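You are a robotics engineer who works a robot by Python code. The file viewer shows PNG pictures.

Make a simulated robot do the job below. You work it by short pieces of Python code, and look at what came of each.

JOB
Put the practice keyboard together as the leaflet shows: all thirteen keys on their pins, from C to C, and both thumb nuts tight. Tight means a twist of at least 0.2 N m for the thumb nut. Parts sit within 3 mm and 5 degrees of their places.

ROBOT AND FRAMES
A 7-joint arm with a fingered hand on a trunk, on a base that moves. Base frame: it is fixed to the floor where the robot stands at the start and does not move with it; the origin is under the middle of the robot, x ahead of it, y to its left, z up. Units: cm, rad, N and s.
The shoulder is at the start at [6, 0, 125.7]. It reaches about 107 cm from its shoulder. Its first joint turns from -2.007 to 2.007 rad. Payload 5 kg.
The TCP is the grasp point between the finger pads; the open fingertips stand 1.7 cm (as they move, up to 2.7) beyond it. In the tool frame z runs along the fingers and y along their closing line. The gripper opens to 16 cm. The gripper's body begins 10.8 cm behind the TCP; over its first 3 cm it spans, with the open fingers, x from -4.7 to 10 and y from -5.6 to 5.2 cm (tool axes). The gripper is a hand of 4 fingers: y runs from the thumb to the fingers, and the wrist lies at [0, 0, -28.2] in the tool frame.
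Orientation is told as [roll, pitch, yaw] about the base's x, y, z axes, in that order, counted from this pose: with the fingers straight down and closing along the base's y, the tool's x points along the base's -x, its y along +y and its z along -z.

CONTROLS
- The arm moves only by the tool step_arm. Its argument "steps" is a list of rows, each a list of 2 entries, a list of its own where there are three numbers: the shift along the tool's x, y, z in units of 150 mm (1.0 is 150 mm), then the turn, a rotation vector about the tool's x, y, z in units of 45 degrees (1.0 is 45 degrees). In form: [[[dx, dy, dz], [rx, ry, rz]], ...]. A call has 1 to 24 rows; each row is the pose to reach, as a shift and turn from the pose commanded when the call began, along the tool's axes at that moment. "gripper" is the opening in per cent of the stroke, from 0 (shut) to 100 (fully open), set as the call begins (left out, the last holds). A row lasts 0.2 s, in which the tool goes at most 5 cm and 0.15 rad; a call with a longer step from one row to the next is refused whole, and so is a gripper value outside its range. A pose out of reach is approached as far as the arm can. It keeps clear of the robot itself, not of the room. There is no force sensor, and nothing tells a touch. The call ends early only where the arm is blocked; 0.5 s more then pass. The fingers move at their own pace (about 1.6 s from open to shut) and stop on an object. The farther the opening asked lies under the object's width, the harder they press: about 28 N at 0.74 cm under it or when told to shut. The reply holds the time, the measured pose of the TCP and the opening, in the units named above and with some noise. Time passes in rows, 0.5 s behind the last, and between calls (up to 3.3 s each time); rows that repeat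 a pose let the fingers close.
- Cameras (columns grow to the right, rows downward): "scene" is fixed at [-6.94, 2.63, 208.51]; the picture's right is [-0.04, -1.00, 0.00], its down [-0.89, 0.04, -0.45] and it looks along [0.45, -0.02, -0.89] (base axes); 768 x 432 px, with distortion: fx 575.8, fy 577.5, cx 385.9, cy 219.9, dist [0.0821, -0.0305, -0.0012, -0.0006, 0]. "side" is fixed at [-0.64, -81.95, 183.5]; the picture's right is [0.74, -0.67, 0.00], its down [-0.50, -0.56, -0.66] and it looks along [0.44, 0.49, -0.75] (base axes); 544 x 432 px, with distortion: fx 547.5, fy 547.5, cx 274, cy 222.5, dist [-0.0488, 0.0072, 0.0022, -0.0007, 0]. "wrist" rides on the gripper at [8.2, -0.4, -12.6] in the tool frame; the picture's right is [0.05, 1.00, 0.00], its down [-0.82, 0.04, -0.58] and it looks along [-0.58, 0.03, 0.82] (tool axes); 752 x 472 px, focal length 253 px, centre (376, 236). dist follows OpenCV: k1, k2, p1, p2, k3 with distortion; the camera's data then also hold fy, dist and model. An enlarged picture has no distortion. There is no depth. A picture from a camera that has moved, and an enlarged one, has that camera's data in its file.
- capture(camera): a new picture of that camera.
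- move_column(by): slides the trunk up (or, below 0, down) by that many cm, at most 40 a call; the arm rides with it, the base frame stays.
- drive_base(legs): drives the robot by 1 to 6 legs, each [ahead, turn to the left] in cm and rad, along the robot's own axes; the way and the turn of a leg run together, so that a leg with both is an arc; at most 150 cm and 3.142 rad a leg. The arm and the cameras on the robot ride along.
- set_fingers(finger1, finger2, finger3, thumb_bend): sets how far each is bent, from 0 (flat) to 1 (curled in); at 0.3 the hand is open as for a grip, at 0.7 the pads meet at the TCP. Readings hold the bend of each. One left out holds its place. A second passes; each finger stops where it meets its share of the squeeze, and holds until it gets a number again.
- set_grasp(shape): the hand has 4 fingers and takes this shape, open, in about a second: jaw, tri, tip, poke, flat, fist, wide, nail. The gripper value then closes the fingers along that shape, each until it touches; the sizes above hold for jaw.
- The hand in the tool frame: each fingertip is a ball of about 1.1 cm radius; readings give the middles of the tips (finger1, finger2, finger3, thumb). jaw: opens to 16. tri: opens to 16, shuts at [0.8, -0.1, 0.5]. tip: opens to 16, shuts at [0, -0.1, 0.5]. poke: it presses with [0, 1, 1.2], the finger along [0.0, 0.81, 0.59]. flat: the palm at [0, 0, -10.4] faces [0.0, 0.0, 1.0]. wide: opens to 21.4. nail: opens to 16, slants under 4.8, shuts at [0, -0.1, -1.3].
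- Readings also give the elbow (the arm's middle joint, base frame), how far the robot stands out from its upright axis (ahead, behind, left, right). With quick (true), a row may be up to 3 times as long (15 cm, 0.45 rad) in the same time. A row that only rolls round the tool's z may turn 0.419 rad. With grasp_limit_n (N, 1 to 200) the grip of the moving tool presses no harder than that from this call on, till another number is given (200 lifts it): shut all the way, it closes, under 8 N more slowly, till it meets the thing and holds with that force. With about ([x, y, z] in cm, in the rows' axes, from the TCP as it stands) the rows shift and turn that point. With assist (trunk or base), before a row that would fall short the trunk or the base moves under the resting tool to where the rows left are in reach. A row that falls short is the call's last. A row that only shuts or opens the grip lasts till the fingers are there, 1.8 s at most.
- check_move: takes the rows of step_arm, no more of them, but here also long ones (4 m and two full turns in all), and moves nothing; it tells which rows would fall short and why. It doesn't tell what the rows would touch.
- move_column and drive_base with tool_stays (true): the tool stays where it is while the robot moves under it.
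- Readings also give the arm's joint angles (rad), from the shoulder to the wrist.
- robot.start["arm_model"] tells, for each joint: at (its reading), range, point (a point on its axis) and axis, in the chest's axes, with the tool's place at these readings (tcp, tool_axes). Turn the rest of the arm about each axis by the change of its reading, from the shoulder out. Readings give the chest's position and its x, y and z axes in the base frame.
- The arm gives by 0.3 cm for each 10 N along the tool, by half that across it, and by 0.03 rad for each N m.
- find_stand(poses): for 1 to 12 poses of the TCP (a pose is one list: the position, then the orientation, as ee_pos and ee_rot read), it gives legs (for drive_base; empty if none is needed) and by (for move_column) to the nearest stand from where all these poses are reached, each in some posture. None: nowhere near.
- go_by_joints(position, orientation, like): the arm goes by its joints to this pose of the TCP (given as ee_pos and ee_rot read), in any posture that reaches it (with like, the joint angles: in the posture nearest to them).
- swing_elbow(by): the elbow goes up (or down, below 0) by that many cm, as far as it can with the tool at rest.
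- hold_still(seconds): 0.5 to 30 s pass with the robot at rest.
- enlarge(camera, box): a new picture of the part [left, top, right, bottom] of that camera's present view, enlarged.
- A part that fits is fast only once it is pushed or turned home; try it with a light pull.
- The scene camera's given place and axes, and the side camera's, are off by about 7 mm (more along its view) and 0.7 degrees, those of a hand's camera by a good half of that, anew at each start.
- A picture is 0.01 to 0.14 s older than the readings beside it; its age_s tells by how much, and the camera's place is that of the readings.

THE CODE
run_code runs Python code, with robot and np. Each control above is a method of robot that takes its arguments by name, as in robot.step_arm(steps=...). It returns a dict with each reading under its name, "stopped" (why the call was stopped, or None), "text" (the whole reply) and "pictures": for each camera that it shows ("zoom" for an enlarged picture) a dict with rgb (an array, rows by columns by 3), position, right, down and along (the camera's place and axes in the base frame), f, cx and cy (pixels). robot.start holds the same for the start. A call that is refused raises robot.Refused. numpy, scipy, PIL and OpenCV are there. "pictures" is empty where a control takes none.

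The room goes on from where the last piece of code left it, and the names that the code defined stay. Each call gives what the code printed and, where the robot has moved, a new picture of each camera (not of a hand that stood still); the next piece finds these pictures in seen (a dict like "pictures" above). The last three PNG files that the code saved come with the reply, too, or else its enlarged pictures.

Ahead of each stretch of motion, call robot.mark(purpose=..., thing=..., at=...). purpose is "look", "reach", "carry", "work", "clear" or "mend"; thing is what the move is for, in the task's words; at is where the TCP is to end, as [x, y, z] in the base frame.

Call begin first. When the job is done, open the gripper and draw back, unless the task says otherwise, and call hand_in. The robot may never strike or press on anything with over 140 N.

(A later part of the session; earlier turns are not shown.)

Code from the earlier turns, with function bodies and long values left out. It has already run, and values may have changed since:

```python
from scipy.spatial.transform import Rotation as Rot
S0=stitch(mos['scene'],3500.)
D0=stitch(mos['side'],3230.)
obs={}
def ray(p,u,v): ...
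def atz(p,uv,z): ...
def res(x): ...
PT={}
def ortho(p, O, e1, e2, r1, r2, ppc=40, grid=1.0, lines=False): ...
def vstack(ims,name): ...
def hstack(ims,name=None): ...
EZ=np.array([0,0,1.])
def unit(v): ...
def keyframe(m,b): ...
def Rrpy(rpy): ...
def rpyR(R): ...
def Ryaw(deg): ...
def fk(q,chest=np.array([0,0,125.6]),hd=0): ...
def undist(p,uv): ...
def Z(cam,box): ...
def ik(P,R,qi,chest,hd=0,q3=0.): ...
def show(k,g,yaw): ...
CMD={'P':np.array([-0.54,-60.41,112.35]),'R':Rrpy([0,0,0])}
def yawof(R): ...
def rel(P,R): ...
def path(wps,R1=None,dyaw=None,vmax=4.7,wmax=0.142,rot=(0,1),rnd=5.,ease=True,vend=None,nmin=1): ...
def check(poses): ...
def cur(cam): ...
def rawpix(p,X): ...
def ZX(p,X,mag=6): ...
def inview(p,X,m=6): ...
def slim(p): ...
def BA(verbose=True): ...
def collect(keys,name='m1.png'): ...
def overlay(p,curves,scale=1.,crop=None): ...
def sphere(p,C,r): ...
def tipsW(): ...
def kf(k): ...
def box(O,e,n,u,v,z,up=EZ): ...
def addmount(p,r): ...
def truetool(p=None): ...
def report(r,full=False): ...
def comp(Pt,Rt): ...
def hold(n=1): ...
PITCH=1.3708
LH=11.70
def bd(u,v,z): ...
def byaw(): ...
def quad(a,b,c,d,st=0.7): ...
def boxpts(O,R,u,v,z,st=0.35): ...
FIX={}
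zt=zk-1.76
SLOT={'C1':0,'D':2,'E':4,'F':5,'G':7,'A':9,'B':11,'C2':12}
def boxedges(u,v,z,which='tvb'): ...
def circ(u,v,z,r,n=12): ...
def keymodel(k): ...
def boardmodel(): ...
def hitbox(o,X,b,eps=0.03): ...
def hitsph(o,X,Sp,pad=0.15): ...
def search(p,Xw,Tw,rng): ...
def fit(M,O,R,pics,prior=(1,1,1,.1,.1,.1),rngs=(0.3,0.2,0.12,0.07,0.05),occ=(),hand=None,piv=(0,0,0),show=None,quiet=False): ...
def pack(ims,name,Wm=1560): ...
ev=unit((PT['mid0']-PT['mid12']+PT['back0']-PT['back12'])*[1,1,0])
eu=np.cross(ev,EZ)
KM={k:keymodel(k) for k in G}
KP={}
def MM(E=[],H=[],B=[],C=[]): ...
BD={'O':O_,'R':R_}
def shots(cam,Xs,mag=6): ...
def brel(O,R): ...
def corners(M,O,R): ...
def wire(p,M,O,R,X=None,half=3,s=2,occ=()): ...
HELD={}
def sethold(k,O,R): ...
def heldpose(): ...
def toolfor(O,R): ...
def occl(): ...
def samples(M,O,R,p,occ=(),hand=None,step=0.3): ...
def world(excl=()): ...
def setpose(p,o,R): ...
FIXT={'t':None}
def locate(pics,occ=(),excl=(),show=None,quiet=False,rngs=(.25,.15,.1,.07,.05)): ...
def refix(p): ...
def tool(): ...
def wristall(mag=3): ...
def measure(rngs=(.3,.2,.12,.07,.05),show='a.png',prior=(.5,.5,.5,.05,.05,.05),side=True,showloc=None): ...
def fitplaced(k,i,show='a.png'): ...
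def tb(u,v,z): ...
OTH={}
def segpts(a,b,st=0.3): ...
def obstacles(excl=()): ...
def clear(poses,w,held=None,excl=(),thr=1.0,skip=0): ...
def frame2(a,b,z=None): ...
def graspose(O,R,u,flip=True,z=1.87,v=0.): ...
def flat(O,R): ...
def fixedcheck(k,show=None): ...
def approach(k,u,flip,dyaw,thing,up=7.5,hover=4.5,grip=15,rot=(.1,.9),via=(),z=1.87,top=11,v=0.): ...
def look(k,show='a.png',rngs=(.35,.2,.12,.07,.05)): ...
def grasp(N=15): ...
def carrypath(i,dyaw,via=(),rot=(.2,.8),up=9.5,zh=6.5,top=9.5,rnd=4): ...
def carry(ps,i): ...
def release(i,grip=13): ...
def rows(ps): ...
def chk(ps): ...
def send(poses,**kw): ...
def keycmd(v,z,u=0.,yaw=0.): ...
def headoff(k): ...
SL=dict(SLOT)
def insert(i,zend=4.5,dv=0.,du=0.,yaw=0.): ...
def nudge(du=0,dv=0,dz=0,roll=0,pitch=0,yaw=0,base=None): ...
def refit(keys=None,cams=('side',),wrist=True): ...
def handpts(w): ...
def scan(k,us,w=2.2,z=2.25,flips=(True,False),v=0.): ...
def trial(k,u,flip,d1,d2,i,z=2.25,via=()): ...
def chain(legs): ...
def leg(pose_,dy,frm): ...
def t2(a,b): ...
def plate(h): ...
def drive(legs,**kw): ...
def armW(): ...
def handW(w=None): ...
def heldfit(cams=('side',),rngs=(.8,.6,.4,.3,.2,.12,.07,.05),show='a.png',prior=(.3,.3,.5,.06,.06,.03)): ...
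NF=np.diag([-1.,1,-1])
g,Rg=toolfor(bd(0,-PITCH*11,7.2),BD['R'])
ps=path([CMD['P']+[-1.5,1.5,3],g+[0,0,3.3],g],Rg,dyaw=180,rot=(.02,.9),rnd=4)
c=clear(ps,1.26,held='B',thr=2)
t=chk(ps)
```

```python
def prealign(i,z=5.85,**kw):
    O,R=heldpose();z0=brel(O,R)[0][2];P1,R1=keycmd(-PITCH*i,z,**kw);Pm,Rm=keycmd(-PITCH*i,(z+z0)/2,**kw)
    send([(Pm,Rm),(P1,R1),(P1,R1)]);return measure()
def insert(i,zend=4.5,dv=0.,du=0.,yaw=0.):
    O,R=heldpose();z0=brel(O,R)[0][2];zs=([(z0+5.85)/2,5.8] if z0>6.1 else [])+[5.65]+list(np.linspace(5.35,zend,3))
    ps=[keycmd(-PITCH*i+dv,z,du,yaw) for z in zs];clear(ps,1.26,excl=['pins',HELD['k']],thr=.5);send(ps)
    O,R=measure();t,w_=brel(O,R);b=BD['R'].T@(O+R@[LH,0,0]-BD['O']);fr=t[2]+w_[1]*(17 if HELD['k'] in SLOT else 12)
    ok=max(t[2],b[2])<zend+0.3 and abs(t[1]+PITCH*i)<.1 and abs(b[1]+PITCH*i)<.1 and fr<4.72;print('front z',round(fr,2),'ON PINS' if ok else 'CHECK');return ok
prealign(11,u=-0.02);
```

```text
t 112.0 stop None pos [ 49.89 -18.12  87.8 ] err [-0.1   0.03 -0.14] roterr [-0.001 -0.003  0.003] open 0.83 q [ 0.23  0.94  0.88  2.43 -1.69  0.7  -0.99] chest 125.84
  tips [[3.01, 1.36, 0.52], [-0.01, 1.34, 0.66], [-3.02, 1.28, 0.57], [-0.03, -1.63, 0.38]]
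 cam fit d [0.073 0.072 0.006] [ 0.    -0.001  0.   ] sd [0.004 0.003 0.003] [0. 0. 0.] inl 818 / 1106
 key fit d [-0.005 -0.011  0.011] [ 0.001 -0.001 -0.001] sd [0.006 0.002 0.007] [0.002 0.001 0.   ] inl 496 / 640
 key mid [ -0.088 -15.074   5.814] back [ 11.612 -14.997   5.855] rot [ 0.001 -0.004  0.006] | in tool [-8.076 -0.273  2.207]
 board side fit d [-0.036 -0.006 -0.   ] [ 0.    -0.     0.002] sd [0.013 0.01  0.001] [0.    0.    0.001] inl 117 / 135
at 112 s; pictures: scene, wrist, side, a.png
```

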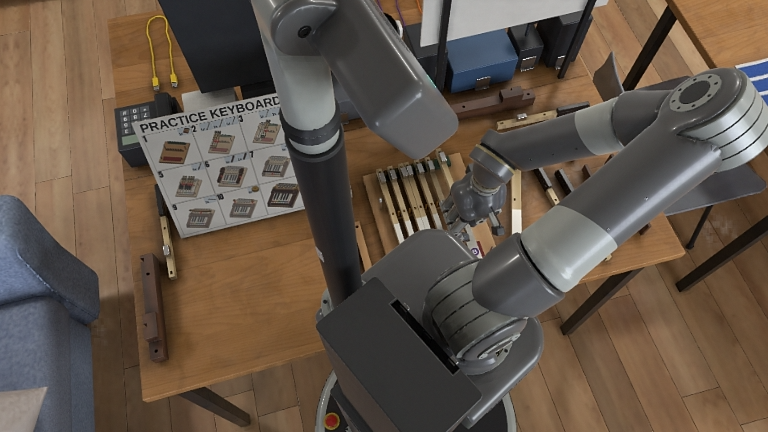

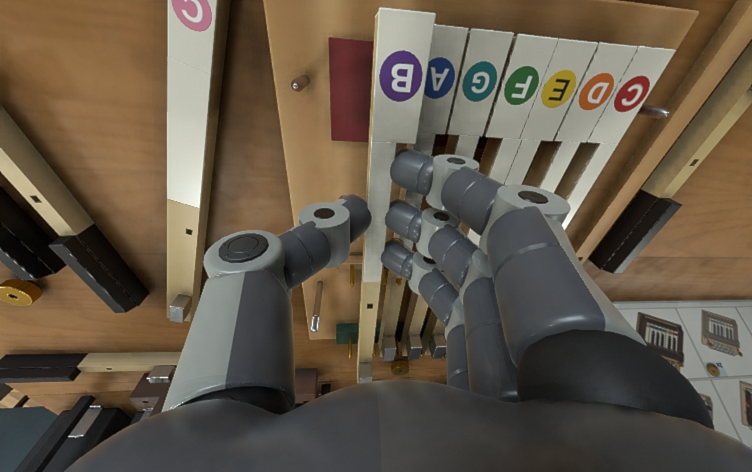

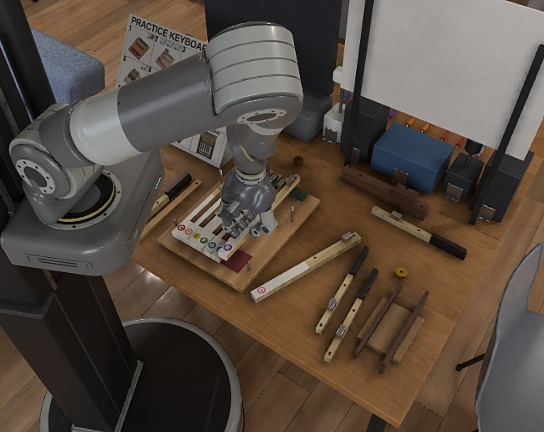

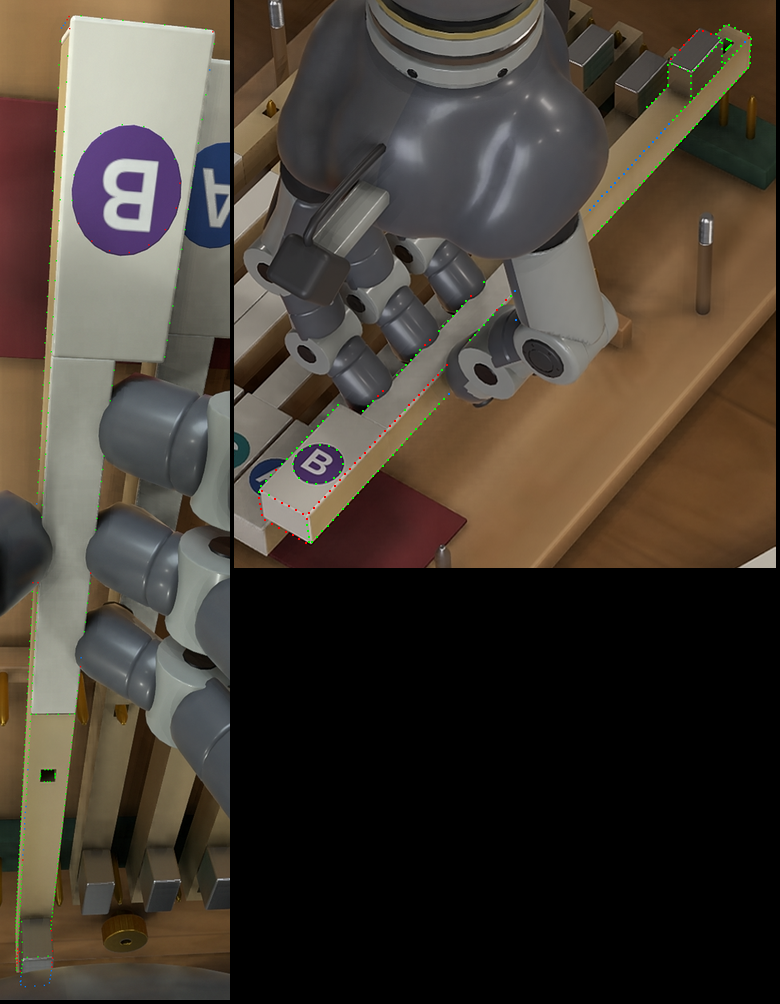

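```python
if insert(11,zend=4.42,du=-0.02,yaw=0.002):
    release(11);refit(['A','B']);fixedcheck('C2')
```

```text
clearance {('A', 'hand'): (0.06, 4)}
t 113.1 stop None pos [ 49.95 -18.19  86.38] err [-0.11 -0.08 -0.19] roterr [-0.    -0.    -0.001] open 0.83 q [ 0.21  0.97  0.85  2.42 -1.73  0.69 -0.95] chest 125.84
  tips [[3.01, 1.36, 0.52], [-0.01, 1.34, 0.66], [-3.02, 1.28, 0.57], [-0.03, -1.63, 0.38]]
 cam fit d [-0.087 -0.04  -0.155] [-0.     0.002 -0.002] sd [0.004 0.003 0.003] [0. 0. 0.] inl 809 / 1067
 key fit d [-0.008 -0.002  0.027] [ 0.002 -0.004  0.   ] sd [0.006 0.003 0.007] [0.002 0.001 0.   ] inl 497 / 640
 key mid [  0.103 -15.094   4.566] back [ 11.803 -15.098   4.617] rot [ 0.003 -0.004 -0.   ] | in tool [-8.075 -0.27   2.18 ]
 board side fit d [-0.038 -0.004 -0.   ] [ 0.    -0.     0.002] sd [0.012 0.01  0.001] [0.    0.    0.001] inl 109 / 133
front z 4.49 ON PINS
t 114.4 stop None pos [ 50.07 -18.07  86.39] err [ 0.01  0.04 -0.18] roterr [ 0.001 -0.005 -0.001] open 2.0 q [ 0.21  0.97  0.85  2.42 -1.74  0.69 -0.94] chest 125.84
  tips [[2.95, 2.04, 0.58], [-0.02, 2.09, 0.58], [-2.96, 2.04, 0.74], [-0.02, -2.27, 0.42]]
fit d [-0.007  0.012  0.035] [-0.001  0.001  0.003] sd [0.006 0.003 0.008] [0.002 0.001 0.   ] inl 533 / 668
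placed B [-0.009  0.01   3.015] [-0.001  0.001  0.003]
A [-0.01  0.05  3.  ] [ 0.006 -0.002 -0.004] head 0.12
B [-0.01  0.02  3.  ] [0.002 0.001 0.004] head -0.04
C2 fixed cams fit d [ 0.01  -0.002 -0.006] [0.003 0.    0.   ] sd [0.008 0.006 0.007] [0.003 0.001 0.001] inl 411 / 481
at 114 s; pictures: scene, wrist, side, a.png, c.png
```

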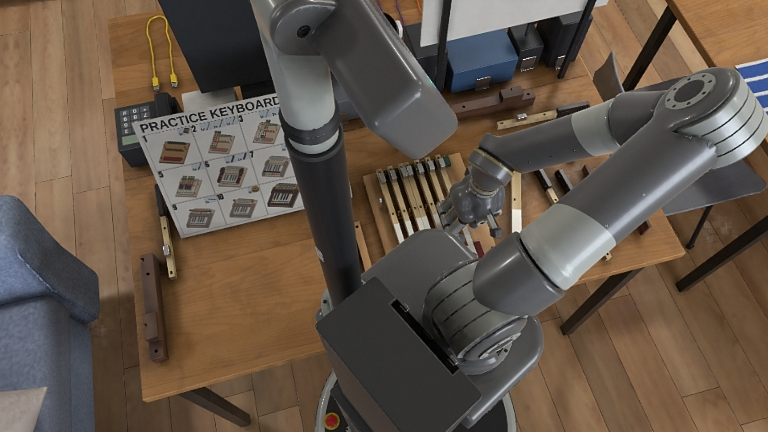

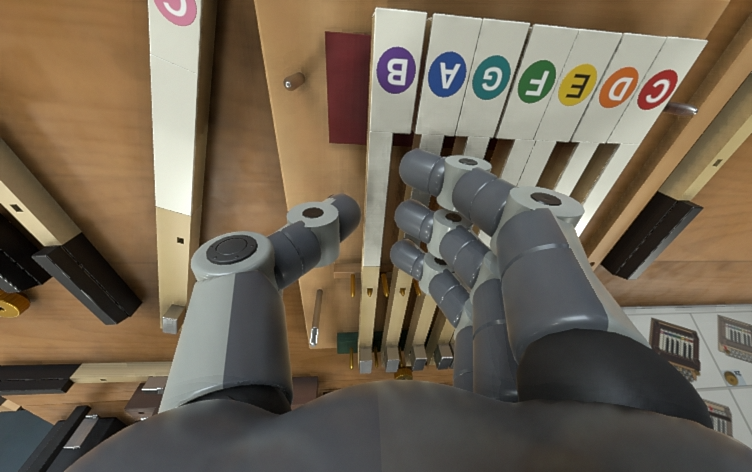

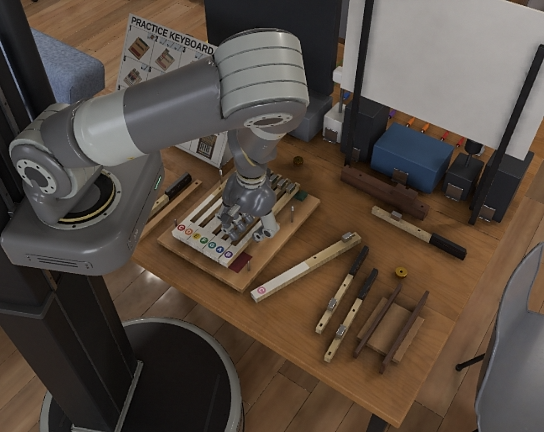

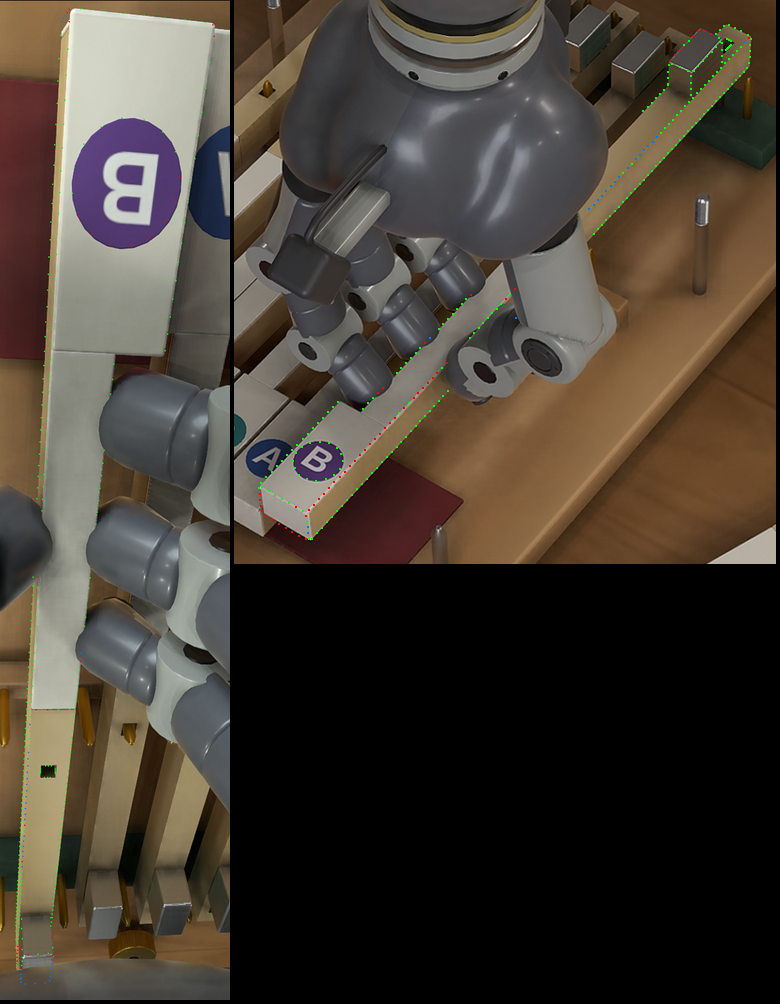

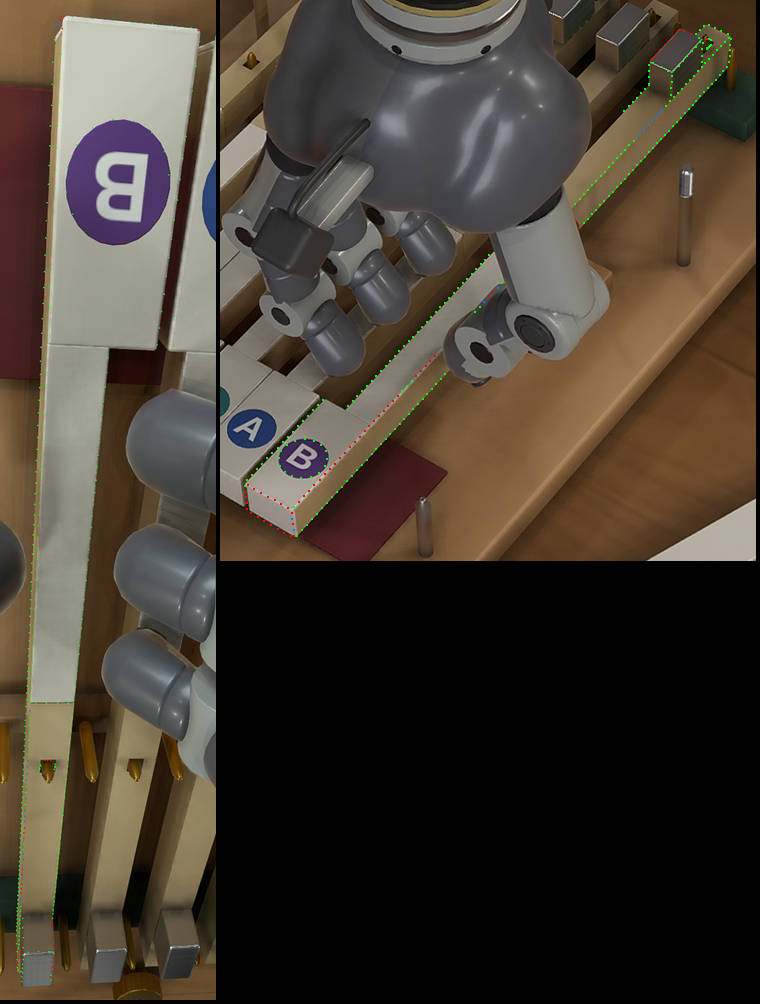

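```python
DR=-0.06
approach('C2',-1.5,False,-19,'high C key',z=2.2,grip=21,v=-.49,top=10)
grasp(16)
HELD['R']=(NF@Rot.from_rotvec([-.07,0,0]).as_matrix()).T@Rot.from_rotvec([0,0,Rot.from_matrix(NF@HELD['R']).as_rotvec()[2]]).as_matrix()
ps,ok=carrypath(12,19,zh=7.0,top=10,up=10)
if ok:
    carry(ps,12);O,R=measure(rngs=(.4,.3,.2,.12,.07,.05))
```

```text
clearance {('A', 'hand'): (0.57, 1)}
8 every row is in reach
t 116.5 stop None pos [ 56.77 -31.64  86.44] err [-0.13  0.11 -0.18] roterr [-0.    -0.001 -0.002] open 3.4 q [ 0.35  1.02  0.84  2.1  -1.45  0.79 -1.17] chest 125.8
  tips [[2.96, 2.82, 0.56], [-0.05, 2.84, 0.62], [-2.97, 2.76, 0.76], [-0.08, -3.07, 0.42]]
 cam fit d [-0.05   0.059 -0.05 ] [-0.    -0.002  0.001] sd [0.004 0.005 0.003] [0. 0. 0.] inl 531 / 751
 key fit d [-0.037 -0.02   0.03 ] [-0.006  0.001 -0.   ] sd [0.013 0.003 0.017] [0.002 0.001 0.   ] inl 282 / 301
 true-cmd [-0.063  0.06  -0.128] [-0.001  0.001 -0.003]
t 117.5 stop None pos [ 56.78 -31.89  82.06] err [-0.14 -0.06 -0.19] roterr [-0.     0.    -0.006] open 3.4 q [ 0.3   1.11  0.76  2.06 -1.54  0.74 -1.1 ] chest 125.81
  tips [[2.96, 2.82, 0.56], [-0.05, 2.84, 0.62], [-2.97, 2.76, 0.76], [-0.03, -2.93, 0.37]]
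t 118.8 stop None pos [ 56.82 -31.85  82.04] err [-0.1  -0.02 -0.21] roterr [-0.     0.    -0.006] open 1.97 q [ 0.3   1.11  0.76  2.06 -1.54  0.74 -1.1 ] chest 125.81
  tips [[3.01, 1.88, 0.61], [-0.03, 1.74, 0.71], [-3.06, 1.78, 0.53], [0.04, -2.39, 0.42]]
 cam fit d [ 0.072  0.008 -0.097] [ 0.002 -0.    -0.002] sd [0.006 0.008 0.004] [0.001 0.    0.   ] inl 287 / 444
 key fit d [-0.002 -0.193  0.045] [-0.004  0.     0.003] sd [0.016 0.004 0.018] [0.003 0.001 0.   ] inl 242 / 265
 in tool [-1.59   0.192  2.196] [-0.063 -0.001  0.004] true-cmd [-0.173 -0.047 -0.11 ]
clearance {('studs', 'held'): (1.27, 7), ('B', 'held'): (0.78, 7)}
7 every row is in reach
t 120.7 stop None pos [ 56.75 -18.34  88.89] err [ 0.1  -0.01 -0.2 ] roterr [-0.001  0.003 -0.001] open 1.89 q [ 0.15  0.98  0.93  2.24 -1.51  0.81 -1.17] chest 125.84
  tips [[3.04, 1.74, 0.62], [-0.03, 1.74, 0.71], [-3.06, 1.78, 0.53], [-0.01, -2.25, 0.34]]
 cam fit d [0.084 0.081 0.034] [-0.001  0.001 -0.001] sd [0.006 0.004 0.003] [0. 0. 0.] inl 504 / 652
 key fit d [-0.     0.027  0.083] [ 0.017  0.006 -0.007] sd [0.01  0.003 0.01 ] [0.002 0.001 0.   ] inl 430 / 540
 key mid [ -0.006 -16.505   6.845] back [ 11.693 -16.59    6.749] rot [ 0.017  0.008 -0.007] | in tool [-1.579  0.254  2.117]
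 board side fit d [-0.04 -0.01 -0.  ] [ 0.    -0.     0.002] sd [0.013 0.012 0.001] [0.    0.    0.001] inl 88 / 109
at 121 s; pictures: scene, wrist, side, a.png
```

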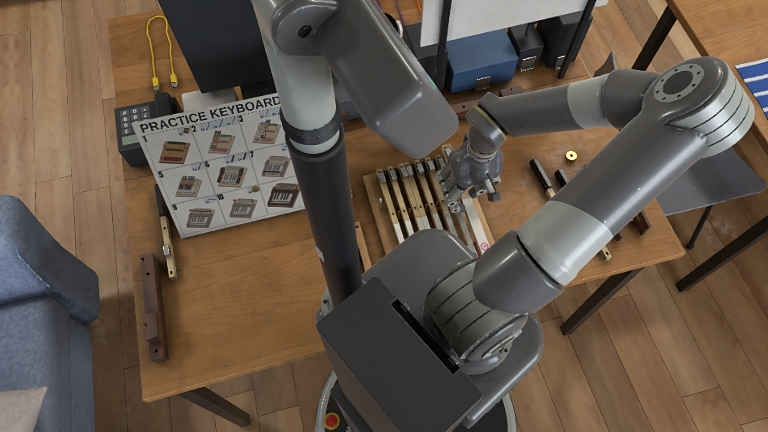

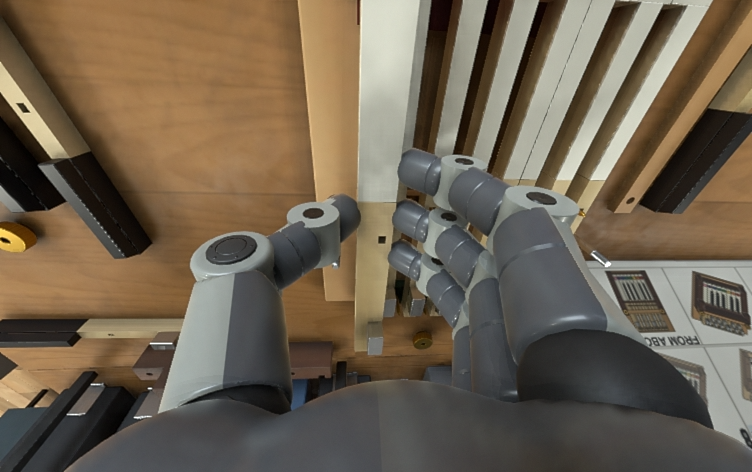

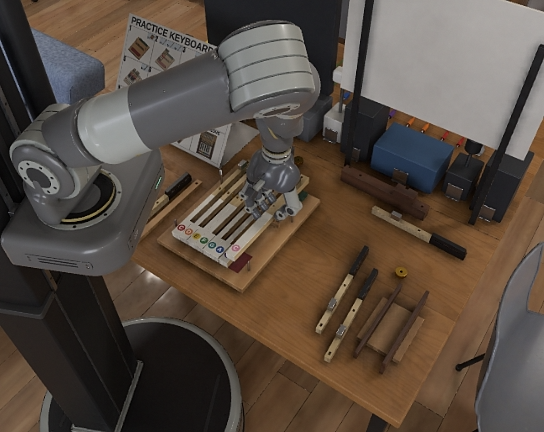

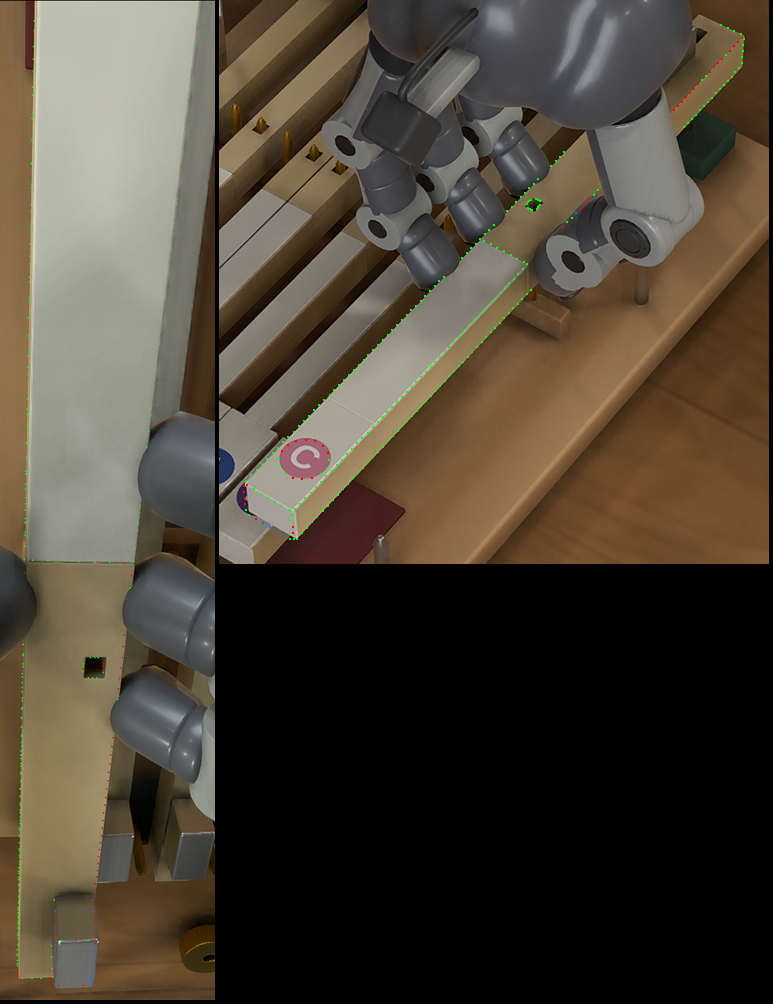

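```python
if insert(12,zend=4.55,du=-0.02,dv=-0.02,yaw=0.002):
    release(12,grip=19);refit()
```

```text
clearance {('B', 'hand'): (0.17, 6)}
t 122.2 stop None pos [ 56.47 -18.31  86.42] err [-0.15 -0.04 -0.36] roterr [-0.003 -0.001 -0.   ] open 1.89 q [ 0.1   1.    0.86  2.25 -1.6   0.77 -1.07] chest 125.84
  tips [[3.04, 1.74, 0.62], [-0.03, 1.74, 0.71], [-3.06, 1.78, 0.53], [-0.01, -2.25, 0.34]]
 cam fit d [-0.077  0.049 -0.226] [-0.003 -0.     0.001] sd [0.008 0.005 0.007] [0.    0.001 0.   ] inl 340 / 603
 key fit d [ 0.001 -0.     0.053] [-0.003 -0.003 -0.001] sd [0.011 0.003 0.011] [0.002 0.001 0.   ] inl 434 / 541
 key mid [ -0.092 -16.416   4.704] back [ 11.608 -16.416   4.762] rot [-0.003 -0.005 -0.   ] | in tool [-1.585  0.252  2.064]
 board side fit d [-0.037 -0.009 -0.   ] [ 0.    -0.     0.002] sd [0.013 0.012 0.001] [0.    0.    0.001] inl 83 / 95
front z 4.62 ON PINS
t 123.3 stop None pos [ 56.46 -18.28  86.45] err [-0.15 -0.01 -0.34] roterr [-0.003 -0.002  0.   ] open 3.01 q [ 0.1   1.    0.87  2.25 -1.6   0.77 -1.07] chest 125.84
  tips [[3.03, 2.48, 0.64], [-0.03, 2.57, 0.69], [-2.94, 2.44, 0.57], [-0.01, -2.77, 0.36]]
fit d [-0.138 -0.005  0.067] [-0.004 -0.001 -0.001] sd [0.009 0.002 0.01 ] [0.002 0.001 0.   ] inl 505 / 592
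placed C2 [-0.138 -0.012  3.047] [-0.004 -0.001 -0.001]
C1 [-0.07  0.01  3.04] [ 0.009 -0.005  0.001] head 0.0
D [-0.03  0.07  3.01] [ 0.014 -0.002  0.002] head 0.04
E [0.04 0.07 2.96] [ 0.001 -0.002  0.   ] head 0.06
F [0.01 0.05 2.99] [ 0.011 -0.002  0.003] head -0.0
G [-0.03  0.03  3.06] [ 0.006 -0.001  0.002] head -0.0
A [-0.1  -0.01  3.15] [ 0.008  0.002 -0.001] head 0.01
B [-0.07  0.02  3.05] [ 0.007  0.001 -0.001] head 0.04
C2 [-0.11  0.01  3.03] [ 0.006 -0.002 -0.001] head 0.02
at 123 s; pictures: scene, wrist, side, a.png, c.png
```

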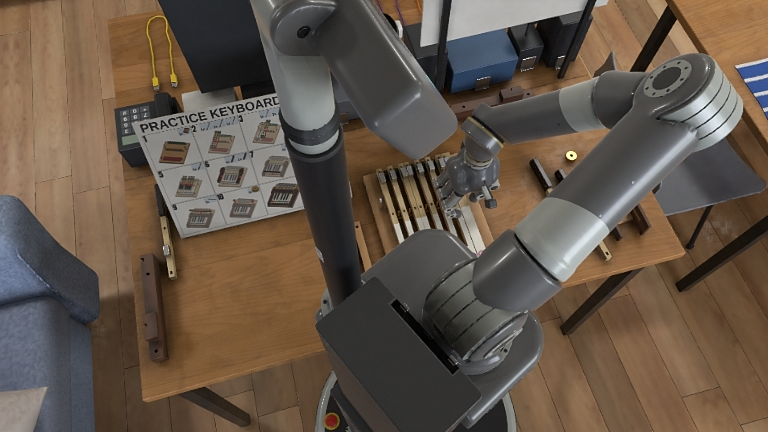

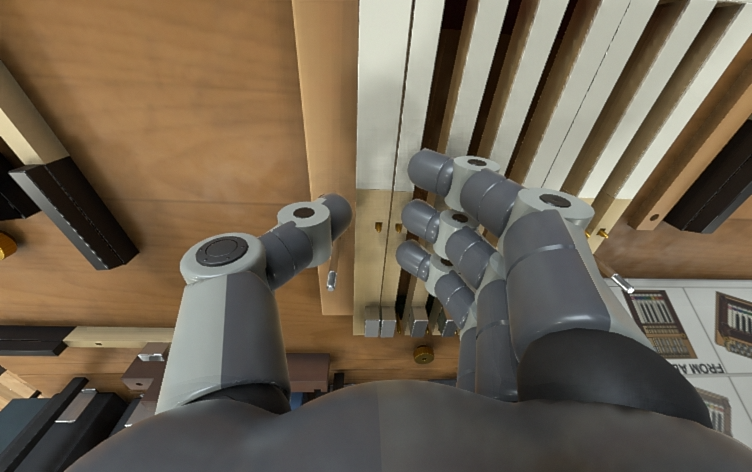

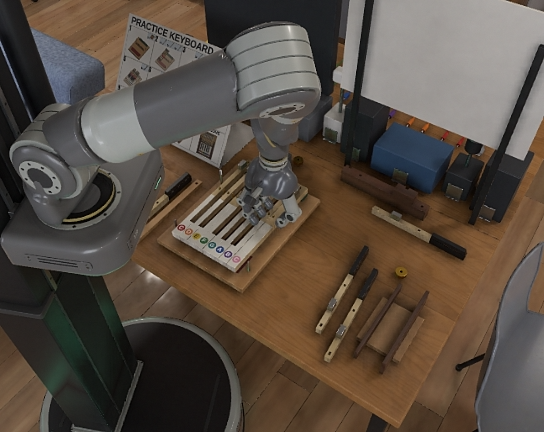

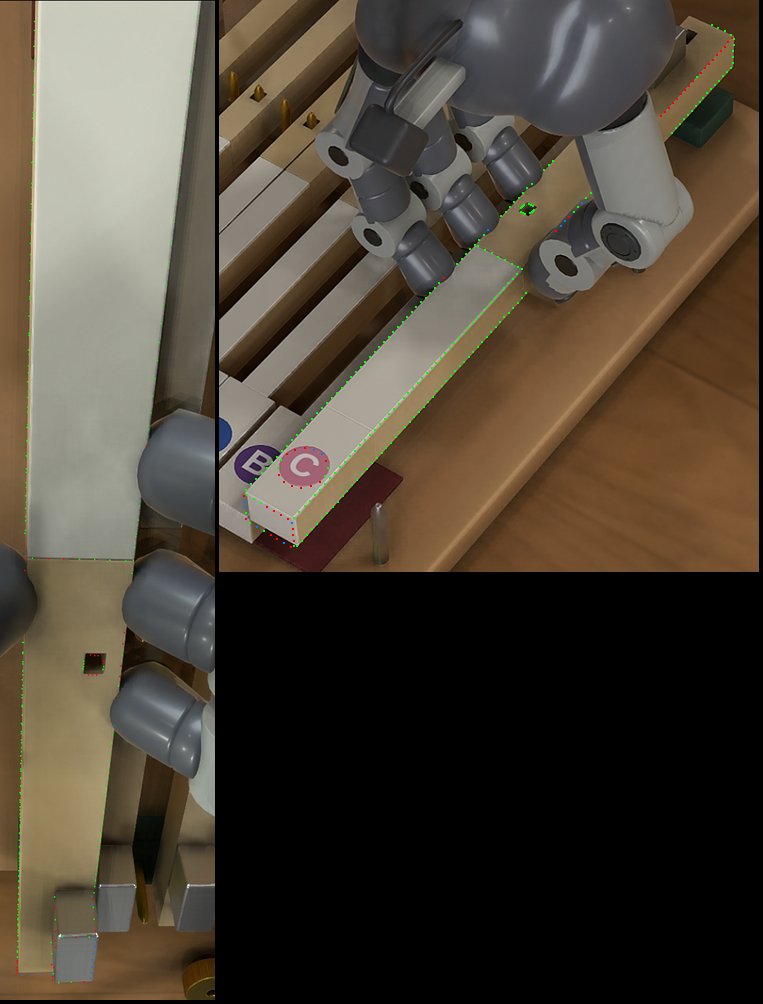

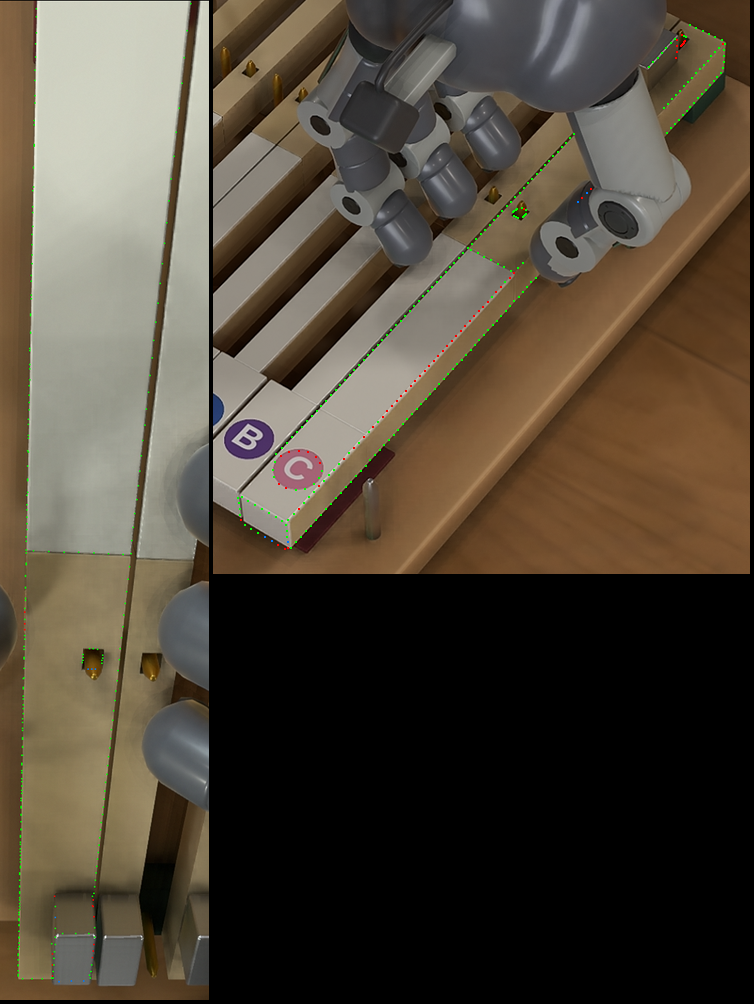

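```python
O1_,R1_=frame2(PT['chLf'],PT['chLb']);O2_,R2_=frame2(PT['chRf'],PT['chRb'])
print(np.linalg.norm((PT['chLf']-PT['chLb'])[:2]),PT['chLf'][2]-zt,PT['chLb'][2]-zt)
e,n=R1_[:,0],R1_[:,1]
vstack([ortho(S0,O1_+3.76*EZ,e,n,(-7,22),(-3,4),ppc=50),ortho(D0,O1_-1.37*n,e,EZ,(-7,22),(-1,8),ppc=50),ortho(S0,O2_+3.76*EZ,R2_[:,0],R2_[:,1],(-7,22),(-4,4),ppc=50)],'a.png')
s=shots('side',[O2_+R2_@[a,b,c] for a in(-6,10,20) for b in(-2,2) for c in(0,6)])
vstack([ortho(S0,O1_+5.76*EZ,e,n,(7,22),(-3,3),ppc=70),ortho(D0,O1_+5.76*EZ,e,n,(7,22),(-3,3),ppc=70),ortho(S0,O2_+5.76*EZ,R2_[:,0],R2_[:,1],(7,22),(-3,3),ppc=70)],'b.png')
```

```text
17.79005285891518 3.7365584029646612 3.224715480176613
at 123 s; pictures: a.png, b.png
```

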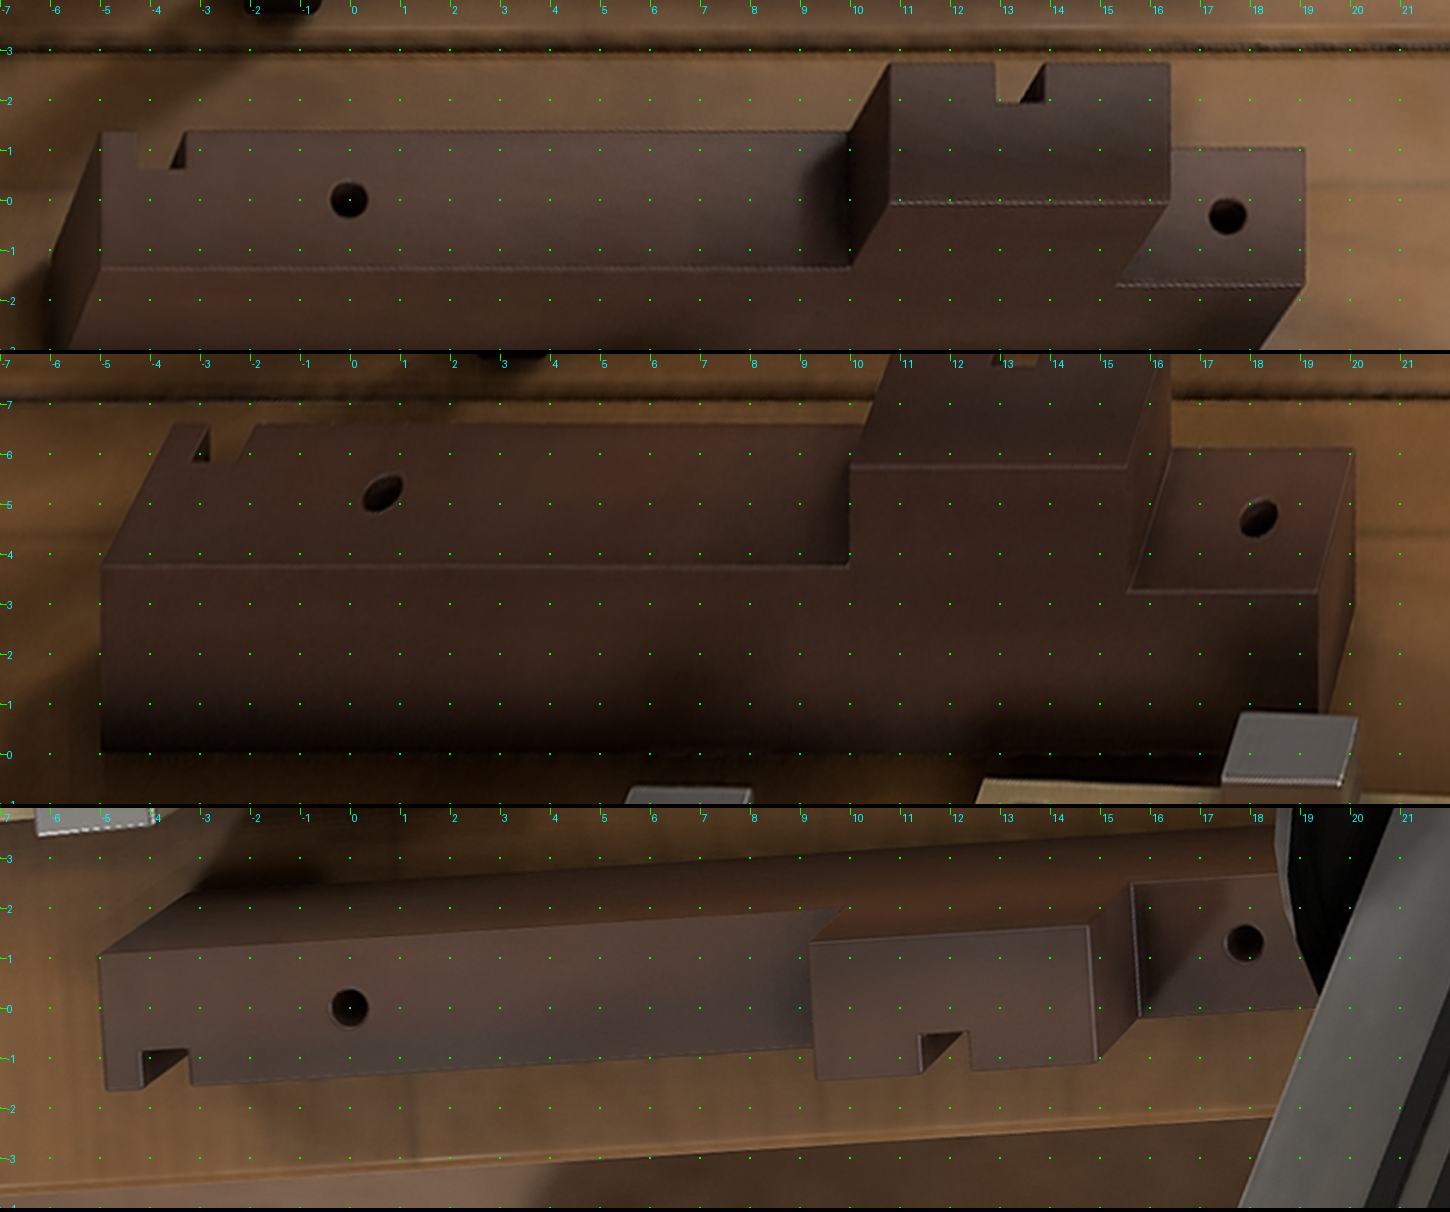

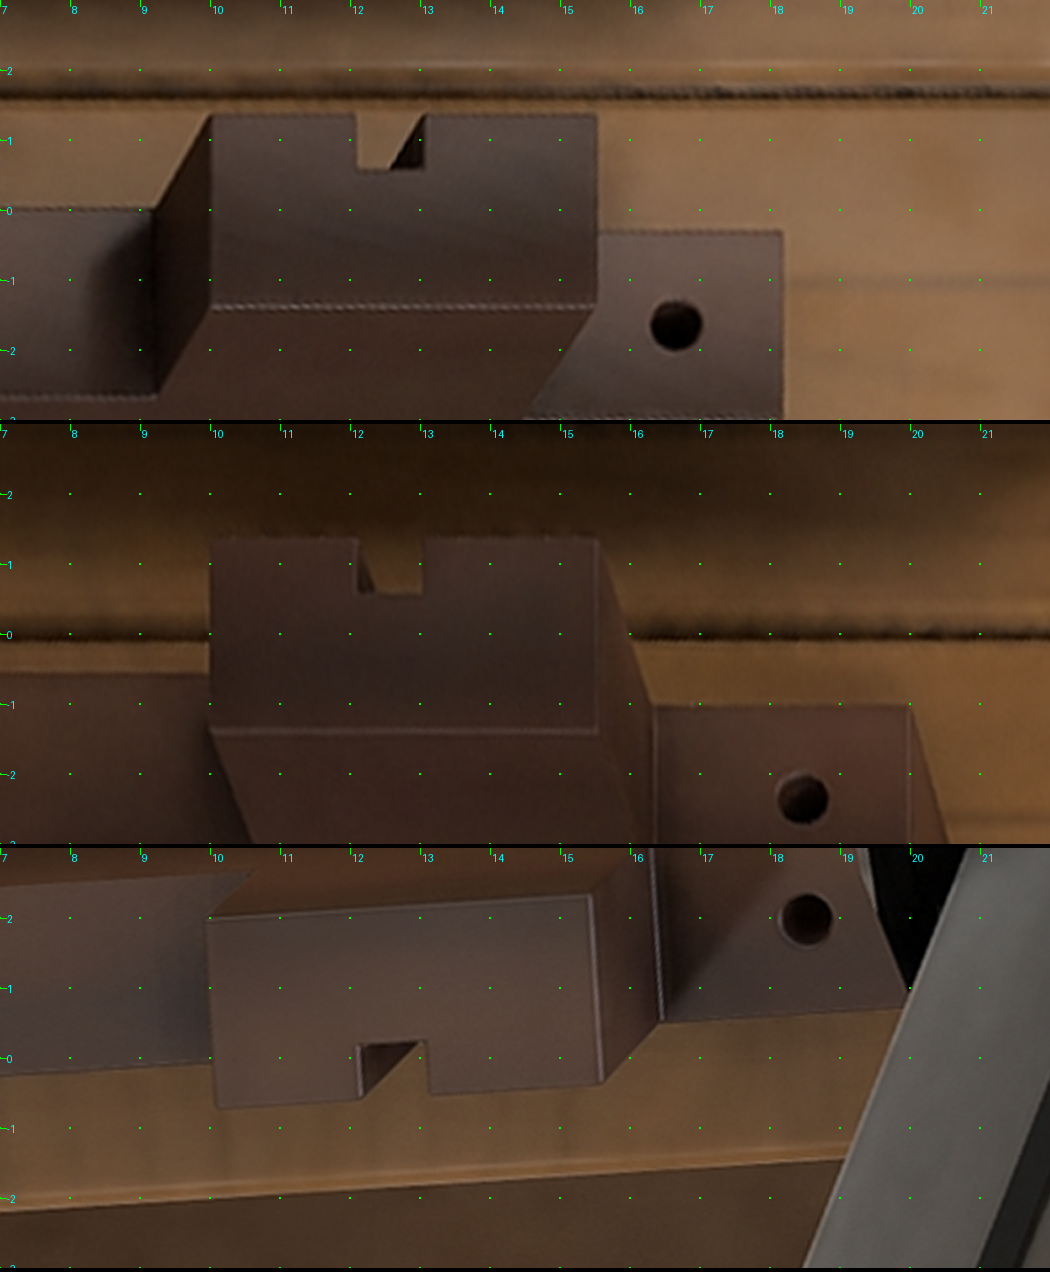

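```python
def cheekmodel(sg):
    w=1.37;Bx=[((-4.97,10),(-w,w),(0,3.76)),((10,15.53),(-w,w),(0,5.76)),((15.53,19.35),(-w,w),(0,3.24))];E=[]
    def poly(P,z): E.extend([((a[0],sg*a[1],z),(b[0],sg*b[1],z)) for a,b in zip(P[:-1],P[1:])])
    poly([(10,-w),(-4.97,-w),(-4.97,w),(-4.25,w),(-4.25,.59),(-3.27,.59),(-3.27,w),(10,w)],3.76)
    poly([(10,-w),(10,w),(12.08,w),(12.08,.59),(13.06,.59),(13.06,w),(15.53,w),(15.53,-w),(10,-w)],5.76)
    poly([(15.53,-w),(19.35,-w),(19.35,w),(15.53,w)],3.24)
    poly([(-4.97,-w),(19.35,-w),(19.35,w),(-4.97,w),(-4.97,-w)],0)
    for v in(-w,w): E+=[((-4.97,v,0),(-4.97,v,3.76)),((10,v,3.76),(10,v,5.76)),((15.53,v,3.24),(15.53,v,5.76)),((19.35,v,0),(19.35,v,3.24))]
    return MM(E=E,H=circ(0,0,3.76,.36,10)+circ(17.8,0,3.24,.36,10),B=Bx)
KM['cR']=cheekmodel(1);KM['cL']=cheekmodel(-1)
PL=(1,1,.01,.003,.001,.1)
O,R=fit(KM['cR'],O1_,R1_,[S0,D0],prior=PL,rngs=(.15,.1,.07))
a_=O+4.45*(-ev)+1.55*eu;R=Rot.from_euler('z',-0.013).as_matrix()@R
cs=corners(KM['cR'],a_,R);OTH['cR']=fit(KM['cR'],a_,R,shots('side',cs)+shots('scene',cs),hand=handW(),prior=PL,rngs=(.5,.3,.2,.15,.1,.07),show='a.png',occ=[(KM['k3'],*KP['k3'])])
O,R=frame2(PT['chRf'],atz(S0,obs['chRb']['scene'],zt+3.24));cs=corners(KM['cL'],O,R)
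OTH['cL']=fit(KM['cL'],O,R,shots('scene',cs),prior=PL,rngs=(.3,.2,.15,.1,.07),show='b.png')
for k,i in{'k3':8,'k5':6,'k4':10,'k2':1,'k1':3}.items():SL[k]=i
fixedcheck('k3');DR=-0.065;scan('k3',[1.2]);scan('k5',[-2.2,-1.5,-1],flips=(False,));scan('k4',[1.2,3],flips=(True,))
```

```text
fit d [-0.004  0.008  0.003] [-0.005 -0.    -0.   ] sd [0.005 0.009 0.008] [0.002 0.001 0.001] inl 643 / 725
fit d [-0.26   0.648  0.002] [ 0.004 -0.    -0.009] sd [0.026 0.014 0.01 ] [0.002 0.001 0.001] inl 225 / 512
fit d [-0.001  0.009  0.   ] [-0.     0.    -0.001] sd [0.01  0.007 0.01 ] [0.001 0.001 0.001] inl 331 / 362
k3 fixed cams fit d [-0.004 -0.009  0.002] [-0.    -0.     0.001] sd [0.008 0.011 0.01 ] [0.004 0.001 0.001] inl 296 / 365
k3 flip True [(1.2, -0.44, 'cR')]
k3 flip False [(1.2, 0.47, 'cR')]
k5 flip False [(-2.2, -0.29, 'k4'), (-1.5, -0.28, 'k4'), (-1, -0.28, 'k4')]
k4 flip True [(1.2, -1.13, 'k5'), (3, -0.27, 'k5')]
at 123 s; pictures: a.png, b.png
```

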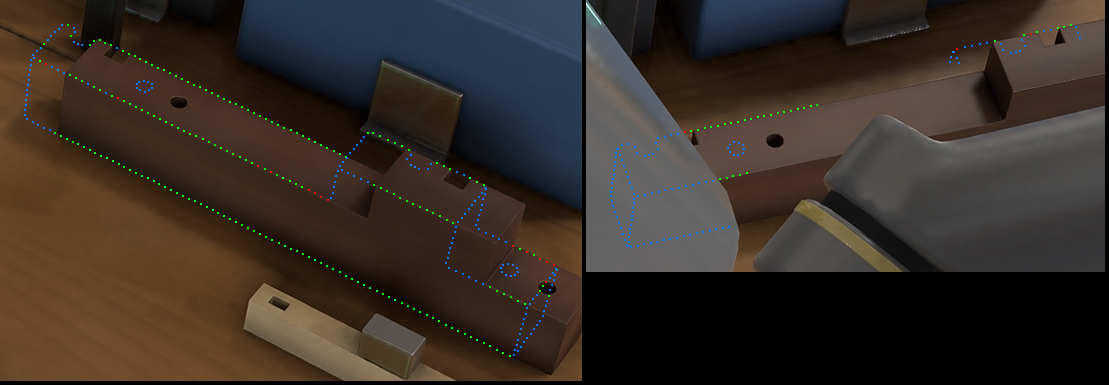

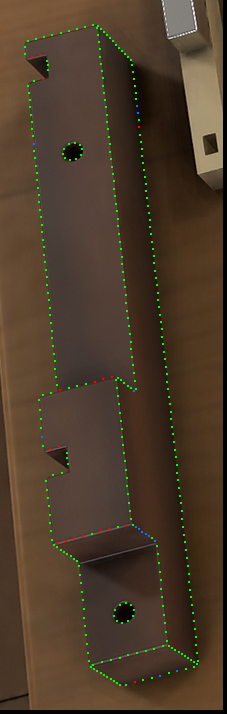

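```python
O,R=OTH['cR'];O=O+1.7*R[:,0];cs=corners(KM['cR'],O,R)
OTH['cR']=fit(KM['cR'],O,R,shots('side',cs)+shots('scene',cs),hand=handW(),prior=PL,rngs=(.3,.2,.15,.1,.07),show='a.png',occ=[(KM['k3'],*KP['k3'])])
print(OTH['cR'][0],OTH['cR'][0]@eu,OTH['cR'][0]@ev,KP['k3'][0]@eu,KP['k3'][0]@ev,FIX['legfoot']@eu,FIX['legfoot']@ev)
scan('k3',[-1.5,1.2]);scan('k3',[1.2],w=2.0)
```

```text
fit d [0.043 0.008 0.005] [0.003 0.    0.001] sd [0.008 0.013 0.009] [0.002 0.001 0.001] inl 396 / 491
[ 85.144 -21.565  79.919] 78.11797444057137 -40.15127979237012 71.33363596356936 -60.36697305000563 82.4729135062011 -34.13350969372367
k3 flip True [(-1.5, -0.39, 'cR'), (1.2, -0.44, 'cR')]
k3 flip False [(-1.5, 1.36, 'cR'), (1.2, -0.5, 'cR')]
k3 flip True [(1.2, -0.43, 'cR')]
k3 flip False [(1.2, -0.46, 'cR')]
at 123 s; pictures: a.png
```

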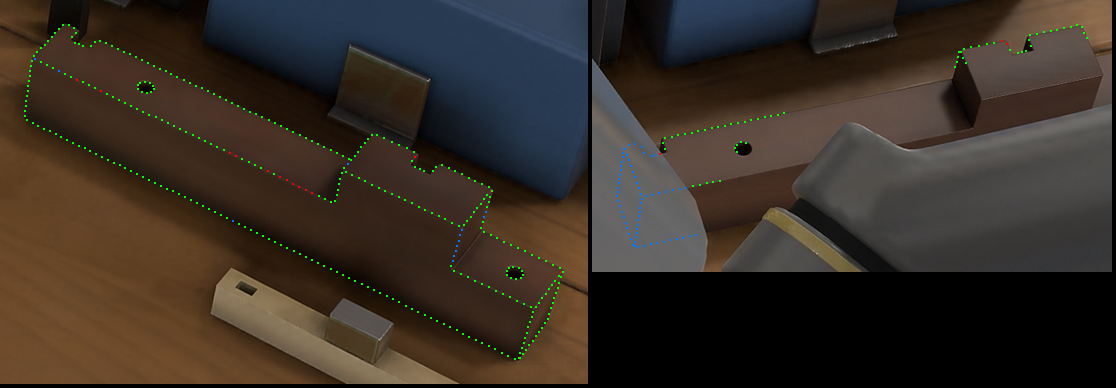

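```python
scan('k3',[-3.5,-4.5],flips=(True,))
approach('k3',-4.5,True,-92,'black key',z=2.25,grip=14,top=10)
```

```text
k3 flip True [(-3.5, 0.6, 'cR'), (-4.5, 1.53, 'cR')]
clearance {('B', 'hand'): (0.67, 1), ('C2', 'hand'): (0.83, 1)}
16 every row is in reach
t 126.9 stop None pos [ 84.07 -47.4   86.58] err [ 0.06 -0.21 -0.09] roterr [-0.003  0.002 -0.001] open 2.15 q [-0.11  1.4   0.73  0.84 -1.14  1.25 -0.75] chest 125.6
  tips [[3.05, 2.2, 0.7], [-0.06, 2.14, 0.65], [-3.01, 2.14, 0.63], [-0.01, -2.41, 0.38]]
 cam fit d [-0.     0.007  0.001] [-0. -0.  0.] sd [0.053 0.034 0.057] [0.002 0.002 0.002] inl 13 / 32
 key fit d [-0.134  0.008 -0.004] [-0.003  0.     0.002] sd [0.008 0.004 0.018] [0.002 0.002 0.001] inl 224 / 273
 true-cmd [ 0.06  -0.212 -0.086] [-0.003  0.002 -0.001]
at 127 s; pictures: scene, wrist, side, a.png
```

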